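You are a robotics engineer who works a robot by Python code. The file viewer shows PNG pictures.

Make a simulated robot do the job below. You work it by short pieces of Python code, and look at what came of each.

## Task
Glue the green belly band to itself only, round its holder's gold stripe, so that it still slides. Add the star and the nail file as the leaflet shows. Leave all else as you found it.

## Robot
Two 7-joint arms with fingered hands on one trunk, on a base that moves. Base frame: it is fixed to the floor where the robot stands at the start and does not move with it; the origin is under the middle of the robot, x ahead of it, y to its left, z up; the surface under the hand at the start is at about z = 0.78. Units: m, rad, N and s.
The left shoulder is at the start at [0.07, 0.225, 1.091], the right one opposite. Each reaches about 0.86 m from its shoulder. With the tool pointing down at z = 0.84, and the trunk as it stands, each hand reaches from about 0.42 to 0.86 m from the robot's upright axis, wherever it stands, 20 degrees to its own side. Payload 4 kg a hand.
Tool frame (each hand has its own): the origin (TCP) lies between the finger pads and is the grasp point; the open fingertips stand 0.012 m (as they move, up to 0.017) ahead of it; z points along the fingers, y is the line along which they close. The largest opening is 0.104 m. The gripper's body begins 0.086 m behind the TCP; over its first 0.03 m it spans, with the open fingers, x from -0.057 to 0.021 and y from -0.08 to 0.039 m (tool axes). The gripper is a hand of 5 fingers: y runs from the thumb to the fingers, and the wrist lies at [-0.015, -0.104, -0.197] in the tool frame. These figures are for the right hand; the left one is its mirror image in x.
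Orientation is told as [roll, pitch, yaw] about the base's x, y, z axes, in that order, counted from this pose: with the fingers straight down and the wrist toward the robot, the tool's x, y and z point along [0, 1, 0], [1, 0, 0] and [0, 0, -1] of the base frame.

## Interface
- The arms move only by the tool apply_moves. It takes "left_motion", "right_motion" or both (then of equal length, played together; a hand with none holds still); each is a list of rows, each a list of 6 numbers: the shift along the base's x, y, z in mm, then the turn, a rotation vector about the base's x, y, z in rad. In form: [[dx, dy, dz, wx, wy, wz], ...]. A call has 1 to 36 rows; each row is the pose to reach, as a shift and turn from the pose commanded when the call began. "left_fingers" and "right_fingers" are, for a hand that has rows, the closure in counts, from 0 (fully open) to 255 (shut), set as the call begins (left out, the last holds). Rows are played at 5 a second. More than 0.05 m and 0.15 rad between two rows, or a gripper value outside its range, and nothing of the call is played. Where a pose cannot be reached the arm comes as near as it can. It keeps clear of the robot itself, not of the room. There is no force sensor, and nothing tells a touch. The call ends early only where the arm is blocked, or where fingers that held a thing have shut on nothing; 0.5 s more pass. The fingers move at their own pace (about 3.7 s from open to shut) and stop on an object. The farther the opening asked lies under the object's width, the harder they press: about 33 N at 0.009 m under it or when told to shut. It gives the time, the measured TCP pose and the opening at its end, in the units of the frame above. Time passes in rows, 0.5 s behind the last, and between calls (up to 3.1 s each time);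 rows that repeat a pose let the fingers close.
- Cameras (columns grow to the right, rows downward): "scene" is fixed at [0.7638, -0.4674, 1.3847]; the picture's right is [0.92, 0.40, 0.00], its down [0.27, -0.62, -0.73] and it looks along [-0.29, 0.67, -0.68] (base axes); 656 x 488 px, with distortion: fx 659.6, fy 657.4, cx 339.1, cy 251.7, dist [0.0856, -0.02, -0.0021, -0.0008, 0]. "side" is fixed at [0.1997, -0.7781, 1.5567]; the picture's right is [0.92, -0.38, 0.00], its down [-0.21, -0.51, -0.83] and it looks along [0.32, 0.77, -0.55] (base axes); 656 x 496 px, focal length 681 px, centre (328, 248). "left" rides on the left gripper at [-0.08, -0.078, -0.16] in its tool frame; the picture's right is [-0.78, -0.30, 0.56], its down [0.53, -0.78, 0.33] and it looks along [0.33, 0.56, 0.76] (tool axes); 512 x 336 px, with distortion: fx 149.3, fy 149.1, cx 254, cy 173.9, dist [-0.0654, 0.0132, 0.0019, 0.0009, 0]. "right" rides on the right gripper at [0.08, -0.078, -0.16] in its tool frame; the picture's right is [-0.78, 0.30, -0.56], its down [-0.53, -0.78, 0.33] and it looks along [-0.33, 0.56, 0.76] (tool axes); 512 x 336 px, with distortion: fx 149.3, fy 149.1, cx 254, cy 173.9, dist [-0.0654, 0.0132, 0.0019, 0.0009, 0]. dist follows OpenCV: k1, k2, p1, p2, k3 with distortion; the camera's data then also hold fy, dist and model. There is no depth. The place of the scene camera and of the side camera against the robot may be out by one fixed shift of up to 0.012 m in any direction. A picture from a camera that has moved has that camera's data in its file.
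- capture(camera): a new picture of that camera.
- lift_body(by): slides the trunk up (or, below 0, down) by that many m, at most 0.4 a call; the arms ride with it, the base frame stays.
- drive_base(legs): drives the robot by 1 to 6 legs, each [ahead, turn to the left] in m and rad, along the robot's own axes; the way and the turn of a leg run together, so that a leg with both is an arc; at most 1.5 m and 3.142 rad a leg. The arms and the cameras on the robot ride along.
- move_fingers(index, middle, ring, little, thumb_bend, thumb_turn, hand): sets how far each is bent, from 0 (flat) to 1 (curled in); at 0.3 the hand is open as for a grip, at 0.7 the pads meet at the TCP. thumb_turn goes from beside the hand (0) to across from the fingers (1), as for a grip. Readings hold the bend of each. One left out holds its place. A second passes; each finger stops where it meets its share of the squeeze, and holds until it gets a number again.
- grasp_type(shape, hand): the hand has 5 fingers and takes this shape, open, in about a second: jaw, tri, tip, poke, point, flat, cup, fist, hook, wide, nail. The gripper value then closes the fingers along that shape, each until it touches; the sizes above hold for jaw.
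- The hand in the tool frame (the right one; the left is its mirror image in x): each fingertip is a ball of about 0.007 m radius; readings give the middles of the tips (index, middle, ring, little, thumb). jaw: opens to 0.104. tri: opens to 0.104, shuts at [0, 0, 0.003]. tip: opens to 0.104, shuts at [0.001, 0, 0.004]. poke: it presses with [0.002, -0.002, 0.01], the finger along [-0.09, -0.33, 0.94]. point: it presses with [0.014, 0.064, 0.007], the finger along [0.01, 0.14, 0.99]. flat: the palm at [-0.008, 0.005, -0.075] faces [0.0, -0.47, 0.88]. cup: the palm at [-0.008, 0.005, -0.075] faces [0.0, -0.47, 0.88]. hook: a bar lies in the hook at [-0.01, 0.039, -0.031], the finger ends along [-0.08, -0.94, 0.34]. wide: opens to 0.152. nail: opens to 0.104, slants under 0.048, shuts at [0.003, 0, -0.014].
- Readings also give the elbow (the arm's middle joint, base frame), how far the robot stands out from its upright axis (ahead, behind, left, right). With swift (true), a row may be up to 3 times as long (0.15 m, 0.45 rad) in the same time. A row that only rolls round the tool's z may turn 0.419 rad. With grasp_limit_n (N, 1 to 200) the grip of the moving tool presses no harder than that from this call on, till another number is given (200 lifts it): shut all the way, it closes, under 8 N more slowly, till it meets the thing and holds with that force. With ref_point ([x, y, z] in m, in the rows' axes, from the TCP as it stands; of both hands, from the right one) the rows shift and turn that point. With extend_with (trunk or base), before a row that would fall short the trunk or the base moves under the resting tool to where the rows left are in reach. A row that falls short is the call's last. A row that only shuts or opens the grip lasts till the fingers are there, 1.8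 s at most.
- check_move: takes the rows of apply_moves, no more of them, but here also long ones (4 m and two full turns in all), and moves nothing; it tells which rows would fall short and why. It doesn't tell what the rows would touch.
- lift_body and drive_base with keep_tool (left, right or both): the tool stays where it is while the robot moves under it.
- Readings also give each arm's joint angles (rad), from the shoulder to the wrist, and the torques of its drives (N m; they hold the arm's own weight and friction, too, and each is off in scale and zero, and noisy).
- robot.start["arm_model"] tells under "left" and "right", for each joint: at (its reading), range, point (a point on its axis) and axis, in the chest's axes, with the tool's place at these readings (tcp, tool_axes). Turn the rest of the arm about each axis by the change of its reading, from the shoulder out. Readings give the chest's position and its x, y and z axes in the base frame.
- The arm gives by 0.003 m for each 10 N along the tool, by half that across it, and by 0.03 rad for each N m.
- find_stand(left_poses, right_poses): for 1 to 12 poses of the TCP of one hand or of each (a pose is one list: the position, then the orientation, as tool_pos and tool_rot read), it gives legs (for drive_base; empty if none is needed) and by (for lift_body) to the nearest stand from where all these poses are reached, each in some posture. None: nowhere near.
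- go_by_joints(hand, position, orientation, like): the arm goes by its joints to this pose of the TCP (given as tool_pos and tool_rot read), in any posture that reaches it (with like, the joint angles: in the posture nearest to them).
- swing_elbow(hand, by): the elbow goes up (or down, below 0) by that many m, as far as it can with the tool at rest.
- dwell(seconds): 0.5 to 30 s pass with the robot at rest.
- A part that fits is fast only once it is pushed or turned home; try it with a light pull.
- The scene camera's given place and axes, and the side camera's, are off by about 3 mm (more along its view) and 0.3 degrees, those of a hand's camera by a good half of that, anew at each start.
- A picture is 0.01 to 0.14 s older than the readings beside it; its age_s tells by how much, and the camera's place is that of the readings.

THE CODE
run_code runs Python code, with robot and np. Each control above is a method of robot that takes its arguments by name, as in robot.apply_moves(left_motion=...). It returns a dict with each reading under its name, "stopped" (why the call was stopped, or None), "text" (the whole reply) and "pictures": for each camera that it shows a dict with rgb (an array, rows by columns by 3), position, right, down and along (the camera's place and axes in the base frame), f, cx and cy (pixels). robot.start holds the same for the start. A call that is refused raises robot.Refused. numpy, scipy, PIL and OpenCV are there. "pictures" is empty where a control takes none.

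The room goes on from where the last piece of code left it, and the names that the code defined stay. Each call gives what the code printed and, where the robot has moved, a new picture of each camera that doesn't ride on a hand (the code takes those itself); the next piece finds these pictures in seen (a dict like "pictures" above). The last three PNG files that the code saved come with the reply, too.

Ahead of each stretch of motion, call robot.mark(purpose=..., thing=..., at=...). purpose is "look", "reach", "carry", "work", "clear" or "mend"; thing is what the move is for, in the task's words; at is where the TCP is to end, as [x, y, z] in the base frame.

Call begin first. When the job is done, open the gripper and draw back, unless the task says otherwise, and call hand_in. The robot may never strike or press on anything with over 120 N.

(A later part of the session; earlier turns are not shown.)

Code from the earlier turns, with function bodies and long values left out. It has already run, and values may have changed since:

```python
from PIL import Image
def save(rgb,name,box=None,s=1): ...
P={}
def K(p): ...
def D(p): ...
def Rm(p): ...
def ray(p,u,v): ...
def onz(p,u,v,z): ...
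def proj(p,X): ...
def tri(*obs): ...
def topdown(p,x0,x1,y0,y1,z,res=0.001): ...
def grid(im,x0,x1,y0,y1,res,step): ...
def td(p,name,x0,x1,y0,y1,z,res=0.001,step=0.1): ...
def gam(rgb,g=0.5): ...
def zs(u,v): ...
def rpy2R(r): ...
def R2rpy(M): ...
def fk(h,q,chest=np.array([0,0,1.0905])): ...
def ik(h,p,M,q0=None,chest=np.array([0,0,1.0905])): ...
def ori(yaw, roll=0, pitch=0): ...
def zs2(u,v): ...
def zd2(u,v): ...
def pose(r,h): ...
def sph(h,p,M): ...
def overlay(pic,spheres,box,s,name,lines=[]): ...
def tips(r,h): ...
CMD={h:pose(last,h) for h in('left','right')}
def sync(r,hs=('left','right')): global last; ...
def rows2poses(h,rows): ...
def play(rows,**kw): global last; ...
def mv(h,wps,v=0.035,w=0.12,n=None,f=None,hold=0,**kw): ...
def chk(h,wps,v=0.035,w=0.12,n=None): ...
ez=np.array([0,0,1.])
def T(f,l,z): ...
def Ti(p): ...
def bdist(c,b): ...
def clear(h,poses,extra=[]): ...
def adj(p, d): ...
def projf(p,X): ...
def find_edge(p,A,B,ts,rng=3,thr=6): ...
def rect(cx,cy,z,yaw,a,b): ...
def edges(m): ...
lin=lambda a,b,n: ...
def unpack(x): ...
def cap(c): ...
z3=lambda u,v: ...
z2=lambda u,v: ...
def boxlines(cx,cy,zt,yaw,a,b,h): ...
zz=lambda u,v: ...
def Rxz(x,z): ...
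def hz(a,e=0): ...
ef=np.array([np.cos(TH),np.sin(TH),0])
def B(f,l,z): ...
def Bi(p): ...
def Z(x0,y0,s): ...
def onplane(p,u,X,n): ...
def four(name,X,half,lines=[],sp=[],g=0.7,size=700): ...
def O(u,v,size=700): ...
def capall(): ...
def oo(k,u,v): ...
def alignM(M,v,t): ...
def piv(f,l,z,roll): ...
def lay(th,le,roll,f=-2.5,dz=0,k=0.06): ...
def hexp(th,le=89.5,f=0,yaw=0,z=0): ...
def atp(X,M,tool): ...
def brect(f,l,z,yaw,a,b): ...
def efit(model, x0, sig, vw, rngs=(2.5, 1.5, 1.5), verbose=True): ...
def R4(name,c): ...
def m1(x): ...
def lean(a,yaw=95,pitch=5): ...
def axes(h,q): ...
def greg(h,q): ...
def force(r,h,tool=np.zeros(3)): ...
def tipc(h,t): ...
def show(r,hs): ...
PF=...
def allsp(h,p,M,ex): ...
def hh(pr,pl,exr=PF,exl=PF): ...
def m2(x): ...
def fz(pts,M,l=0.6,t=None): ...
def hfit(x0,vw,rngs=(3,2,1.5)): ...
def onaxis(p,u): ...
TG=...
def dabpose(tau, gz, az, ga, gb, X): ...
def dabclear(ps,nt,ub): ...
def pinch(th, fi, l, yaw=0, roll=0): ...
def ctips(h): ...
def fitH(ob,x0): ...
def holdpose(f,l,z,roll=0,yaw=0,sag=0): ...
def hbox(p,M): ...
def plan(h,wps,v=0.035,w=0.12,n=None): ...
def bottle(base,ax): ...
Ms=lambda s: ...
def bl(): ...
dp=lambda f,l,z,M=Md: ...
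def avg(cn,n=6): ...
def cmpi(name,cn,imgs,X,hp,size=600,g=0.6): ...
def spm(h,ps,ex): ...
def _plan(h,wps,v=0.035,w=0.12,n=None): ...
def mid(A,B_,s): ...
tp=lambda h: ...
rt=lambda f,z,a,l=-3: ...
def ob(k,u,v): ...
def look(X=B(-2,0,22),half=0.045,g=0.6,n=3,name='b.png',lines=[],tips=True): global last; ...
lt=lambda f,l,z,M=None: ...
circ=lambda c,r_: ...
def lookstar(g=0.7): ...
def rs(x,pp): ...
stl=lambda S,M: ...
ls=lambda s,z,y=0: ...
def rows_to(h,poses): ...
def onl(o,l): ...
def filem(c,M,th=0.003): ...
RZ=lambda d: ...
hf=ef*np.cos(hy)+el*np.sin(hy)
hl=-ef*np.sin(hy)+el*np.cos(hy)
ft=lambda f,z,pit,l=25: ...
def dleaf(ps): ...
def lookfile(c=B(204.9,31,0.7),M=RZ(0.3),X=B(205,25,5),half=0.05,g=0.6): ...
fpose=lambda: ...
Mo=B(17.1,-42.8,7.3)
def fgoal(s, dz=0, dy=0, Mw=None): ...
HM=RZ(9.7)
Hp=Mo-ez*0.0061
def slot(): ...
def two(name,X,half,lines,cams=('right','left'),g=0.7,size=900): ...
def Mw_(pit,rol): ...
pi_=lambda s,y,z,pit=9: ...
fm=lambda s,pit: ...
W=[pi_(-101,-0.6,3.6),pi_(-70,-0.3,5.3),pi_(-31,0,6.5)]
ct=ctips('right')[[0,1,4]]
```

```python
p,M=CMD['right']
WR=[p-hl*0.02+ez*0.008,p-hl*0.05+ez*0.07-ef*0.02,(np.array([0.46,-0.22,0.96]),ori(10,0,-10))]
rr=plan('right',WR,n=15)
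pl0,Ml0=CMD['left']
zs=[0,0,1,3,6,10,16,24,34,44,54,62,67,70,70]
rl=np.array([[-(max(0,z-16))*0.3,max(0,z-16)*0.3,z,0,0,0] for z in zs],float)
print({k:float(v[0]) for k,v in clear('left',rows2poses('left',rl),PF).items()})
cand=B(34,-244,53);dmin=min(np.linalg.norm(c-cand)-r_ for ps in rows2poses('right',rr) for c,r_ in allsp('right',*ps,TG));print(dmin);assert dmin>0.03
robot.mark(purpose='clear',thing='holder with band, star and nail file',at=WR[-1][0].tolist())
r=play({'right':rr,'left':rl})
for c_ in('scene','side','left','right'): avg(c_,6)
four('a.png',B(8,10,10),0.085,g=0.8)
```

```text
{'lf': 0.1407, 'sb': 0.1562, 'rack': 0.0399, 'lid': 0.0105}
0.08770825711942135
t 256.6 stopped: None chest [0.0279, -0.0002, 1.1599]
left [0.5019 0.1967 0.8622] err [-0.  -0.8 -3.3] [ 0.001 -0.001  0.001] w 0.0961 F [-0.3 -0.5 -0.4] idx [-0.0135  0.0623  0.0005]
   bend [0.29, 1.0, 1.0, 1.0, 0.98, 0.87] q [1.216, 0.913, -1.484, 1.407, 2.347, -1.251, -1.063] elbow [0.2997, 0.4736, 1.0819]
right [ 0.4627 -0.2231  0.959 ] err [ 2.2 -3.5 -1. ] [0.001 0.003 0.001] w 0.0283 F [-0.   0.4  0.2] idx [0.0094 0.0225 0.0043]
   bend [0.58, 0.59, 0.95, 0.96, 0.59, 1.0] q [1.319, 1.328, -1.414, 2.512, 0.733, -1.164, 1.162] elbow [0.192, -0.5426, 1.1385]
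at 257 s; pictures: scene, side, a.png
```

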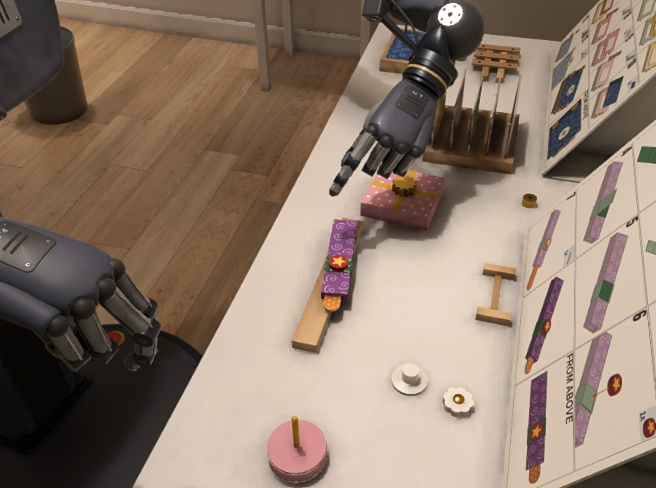

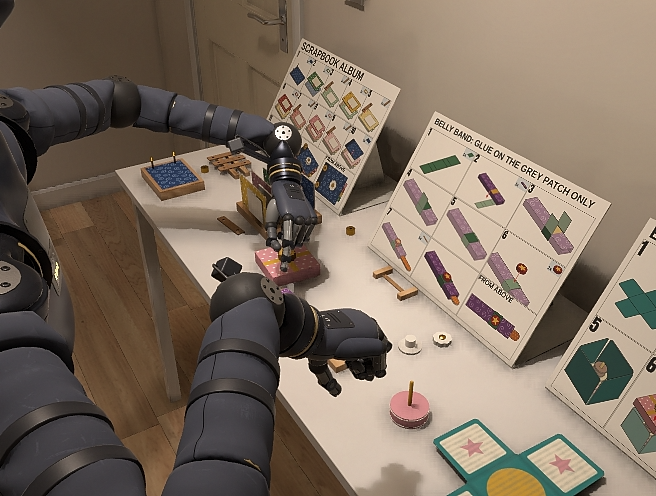

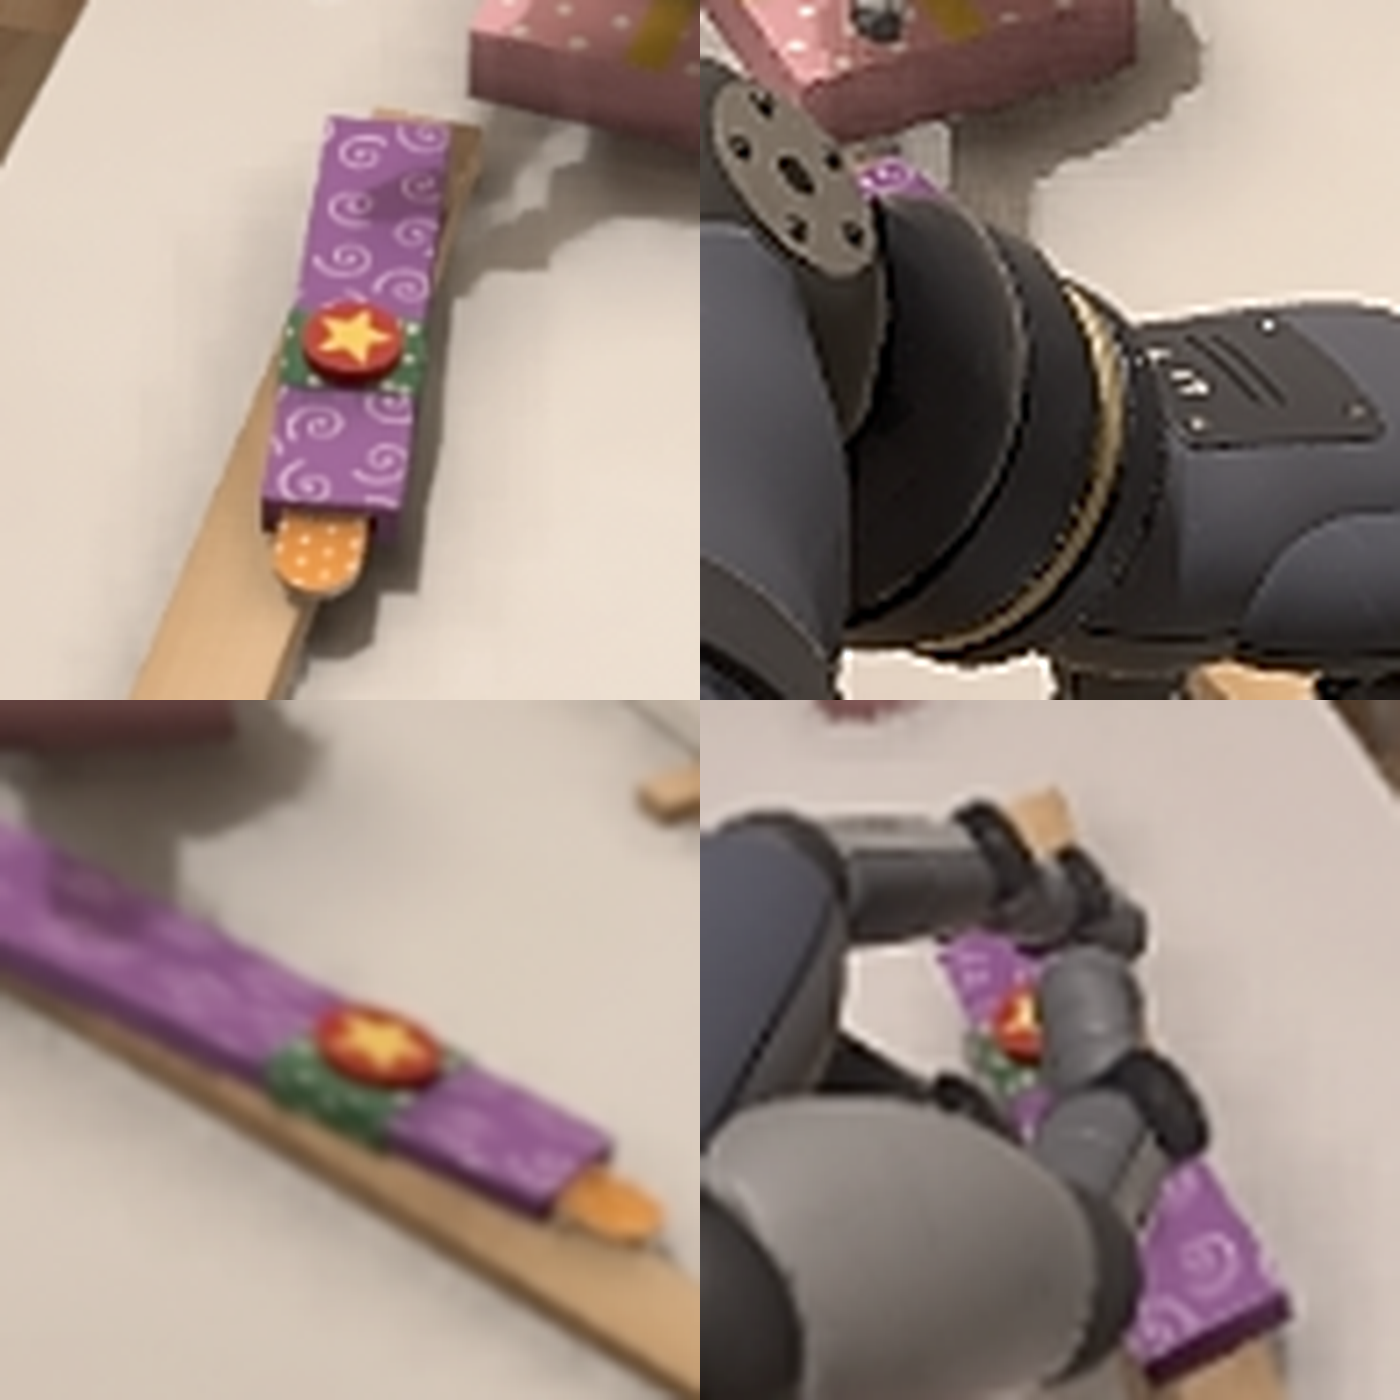

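```python
m0=(onz(*O(262,499),B(0,0,13.3)[2])+onz(*O(399,508),B(0,0,13.3)[2]))/2
print('file out',(m0-onz(*O(316,590),B(0,0,7.7)[2]))@hl*1000,'star s,y',[(onz(*O(353,336),B(0,0,20.5)[2])-m0)@d*1000 for d in(hl,hf)],'band s',[(onz(*O(*u),B(0,0,15.3)[2])-m0)@hl*1000 for u in((279,383),(292,308))])
pl0,Ml0=CMD['left'];tl=np.array([0.45,0.27,0.97])
rl=plan('left',[(tl,mid(Ml0,ori(-40,0,-10),0.5))],n=12);rr=plan('right',[np.array([0.47,-0.27,0.97])],n=12)
cl={k:float(v[0]) for k,v in clear('left',rows2poses('left',rl),PF).items()};print(cl);assert min(cl.values())>0.03
t=robot.check_move(left_motion=rl.tolist(),right_motion=rr.tolist())['text'];print(t[:200])
if t.startswith('every row'):
    robot.mark(purpose='clear',thing='holder with band, star and nail file',at=tl.tolist())
    r=play({'left':rl,'right':rr},right_fingers=0)
    last=robot.grasp_type(shape='jaw',hand='left');show(last,[])
for c_ in('scene','side','left','right'): avg(c_,4)
s0=robot.start['pictures']
Image.fromarray(np.concatenate([np.concatenate([s0['scene']['rgb'],P['scene']['rgb']],1),np.concatenate([s0['side']['rgb'],P['side']['rgb']],1)],0)).save('b.png')
Image.fromarray(np.concatenate([P['left']['rgb'],P['right']['rgb']],0)).resize((1280,1680),Image.BICUBIC).save('c.png')
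```

```text
file out 22.01654481506773 star s,y [np.float64(48.91990575927862), np.float64(0.5671038700752051)] band s [np.float64(36.46442134700033), np.float64(62.853373607265794)]
{'lf': 0.1905, 'sb': 0.2019, 'rack': 0.0952, 'lid': 0.0507}
every row is in reach
left fingertips at the last pose, as now bent (base frame): [[0.467, 0.209, 0.98], [0.46, 0.292, 1.02], [0.474, 0.303, 1.022], [0.484, 0.31, 1.023], [0.451, 0.241, 1.002]]
right 
t 259.4 stopped: None chest [0.0277, -0.0003, 1.1599]
left [0.4491 0.2678 0.969 ] err [-1.2 -2.  -1. ] [-0.005  0.002 -0.005] w 0.0961 F [ 0.4 -0.6 -0.6] idx [-0.0135  0.0623  0.0005]
   bend [0.29, 1.0, 1.0, 1.0, 0.98, 0.87] q [1.337, 1.442, -1.375, 1.97, 2.178, -1.005, -0.667] elbow [0.1556, 0.5504, 1.1486]
right [ 0.4704 -0.272   0.9669] err [ 0.1 -2.  -3.1] [0.001 0.003 0.001] w 0.0976 F [-1.1 -0.2  0.8] idx [0.0085 0.0568 0.003 ]
   bend [0.31, 0.3, 0.95, 0.96, 0.33, 0.97] q [1.326, 1.489, -1.382, 2.443, 0.867, -1.009, 0.979] elbow [0.1402, -0.5525, 1.1486]
t 260.3 stopped: None chest [0.0277, -0.0003, 1.1599]
left [0.4491 0.2677 0.9688] err [-1.2 -2.1 -1.2] [-0.006  0.004 -0.005] w 0.0979 F [ 0.1 -0.  -0.7] idx [-0.0057  0.0586  0.0035]
right [ 0.4703 -0.272   0.9667] err [-0.  -2.  -3.3] [ 0.     0.005 -0.   ] w 0.0976 F [ 0.3  0.1 -0.4] idx [0.0085 0.0568 0.003 ]
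at 262 s; pictures: scene, side, b.png, c.png
```

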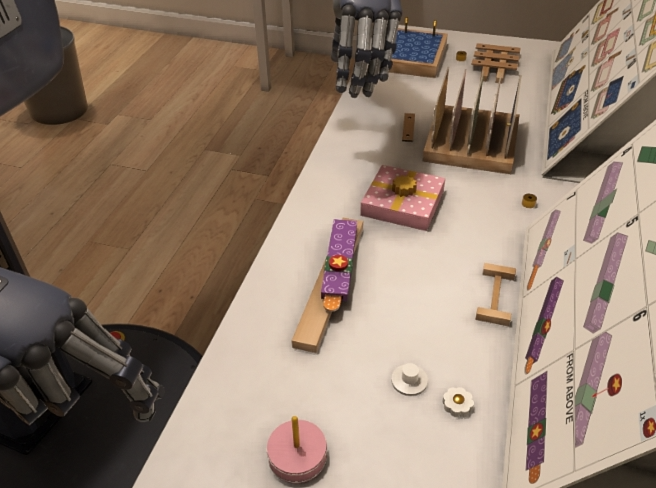

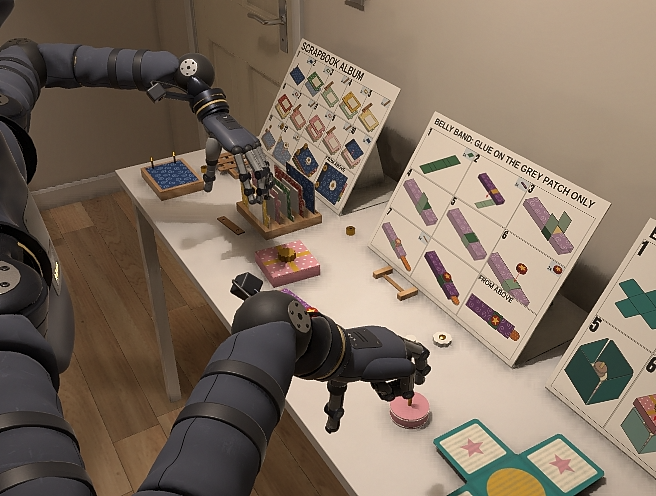

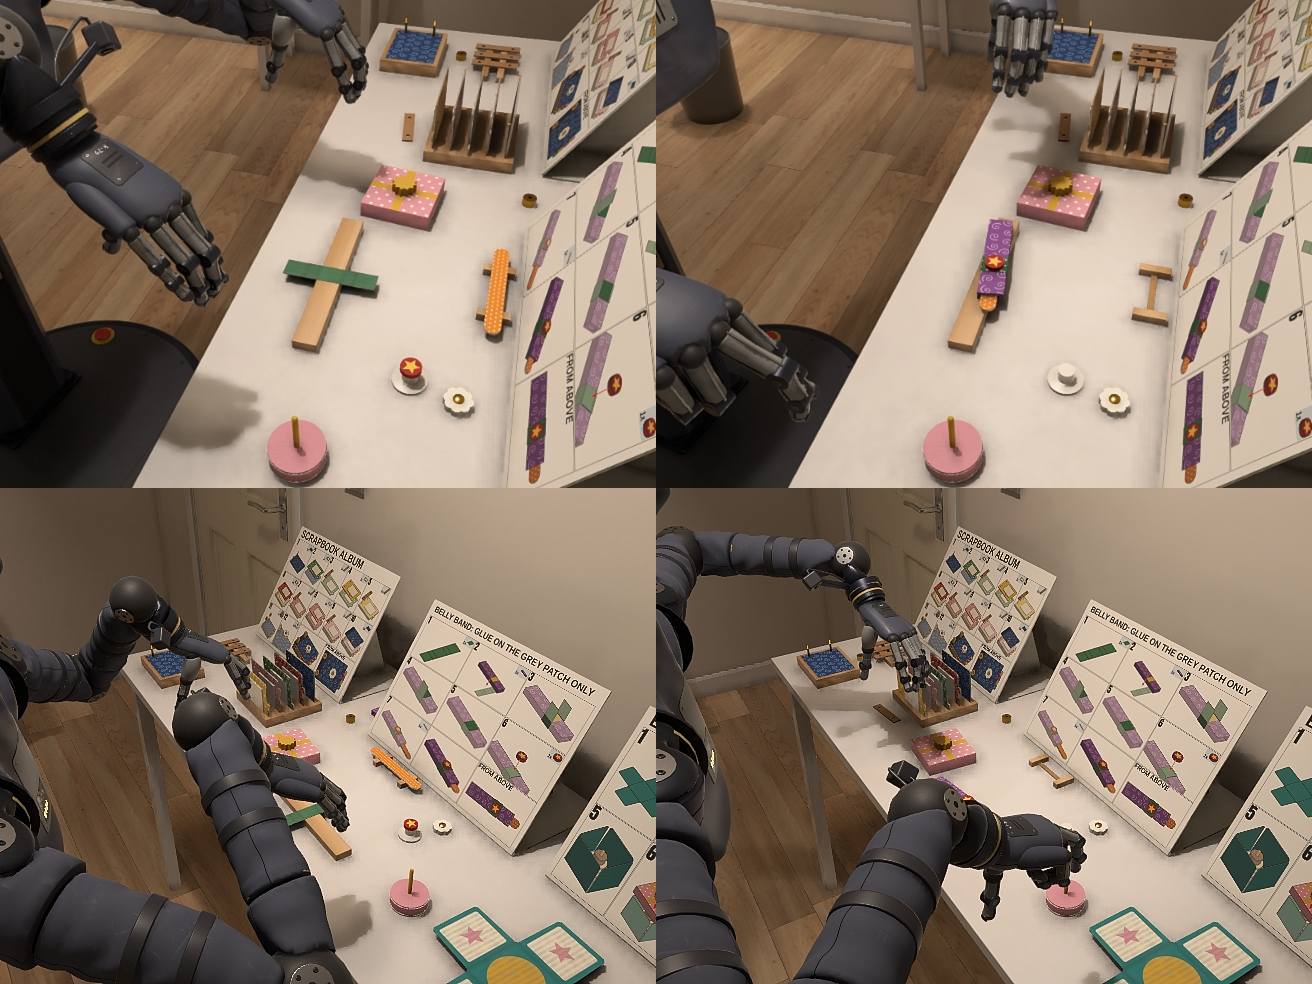

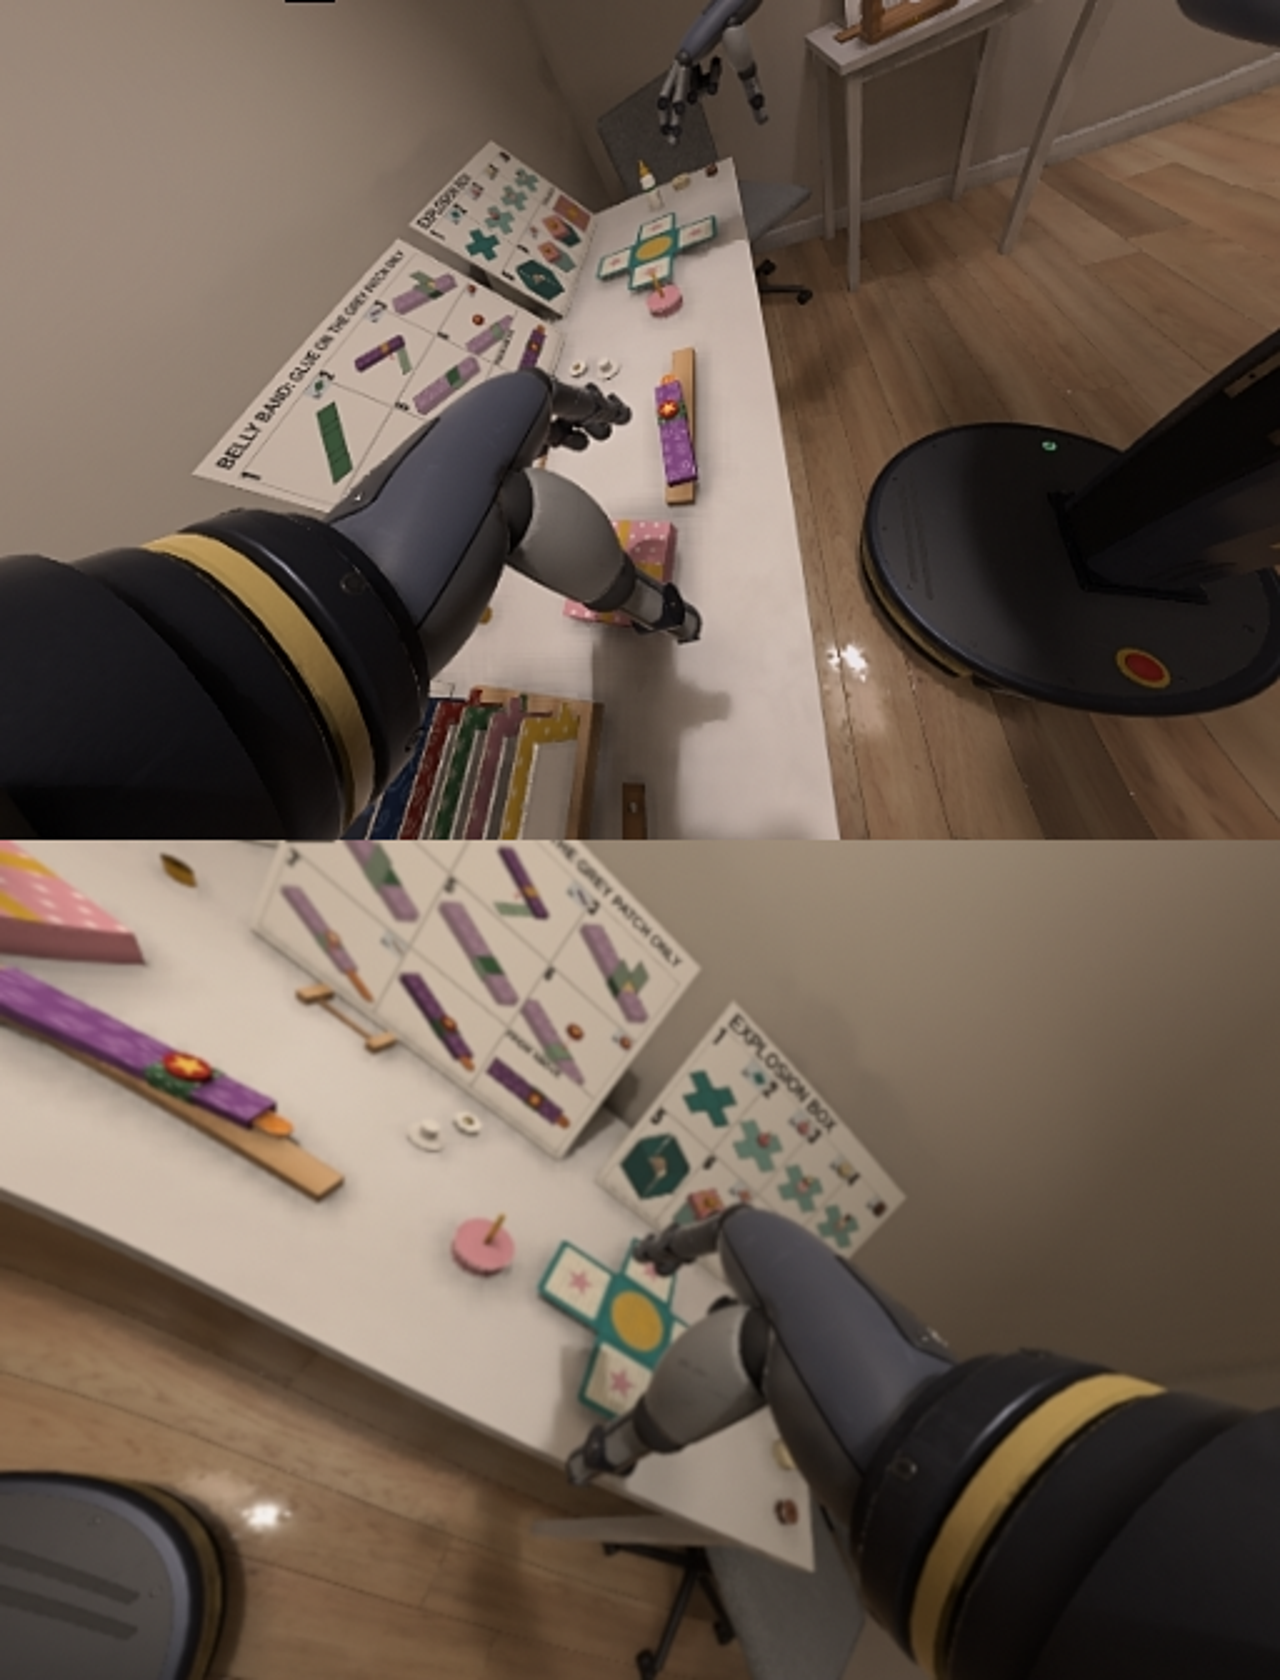

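Request:
hand_in()

```text
Handed in.
```

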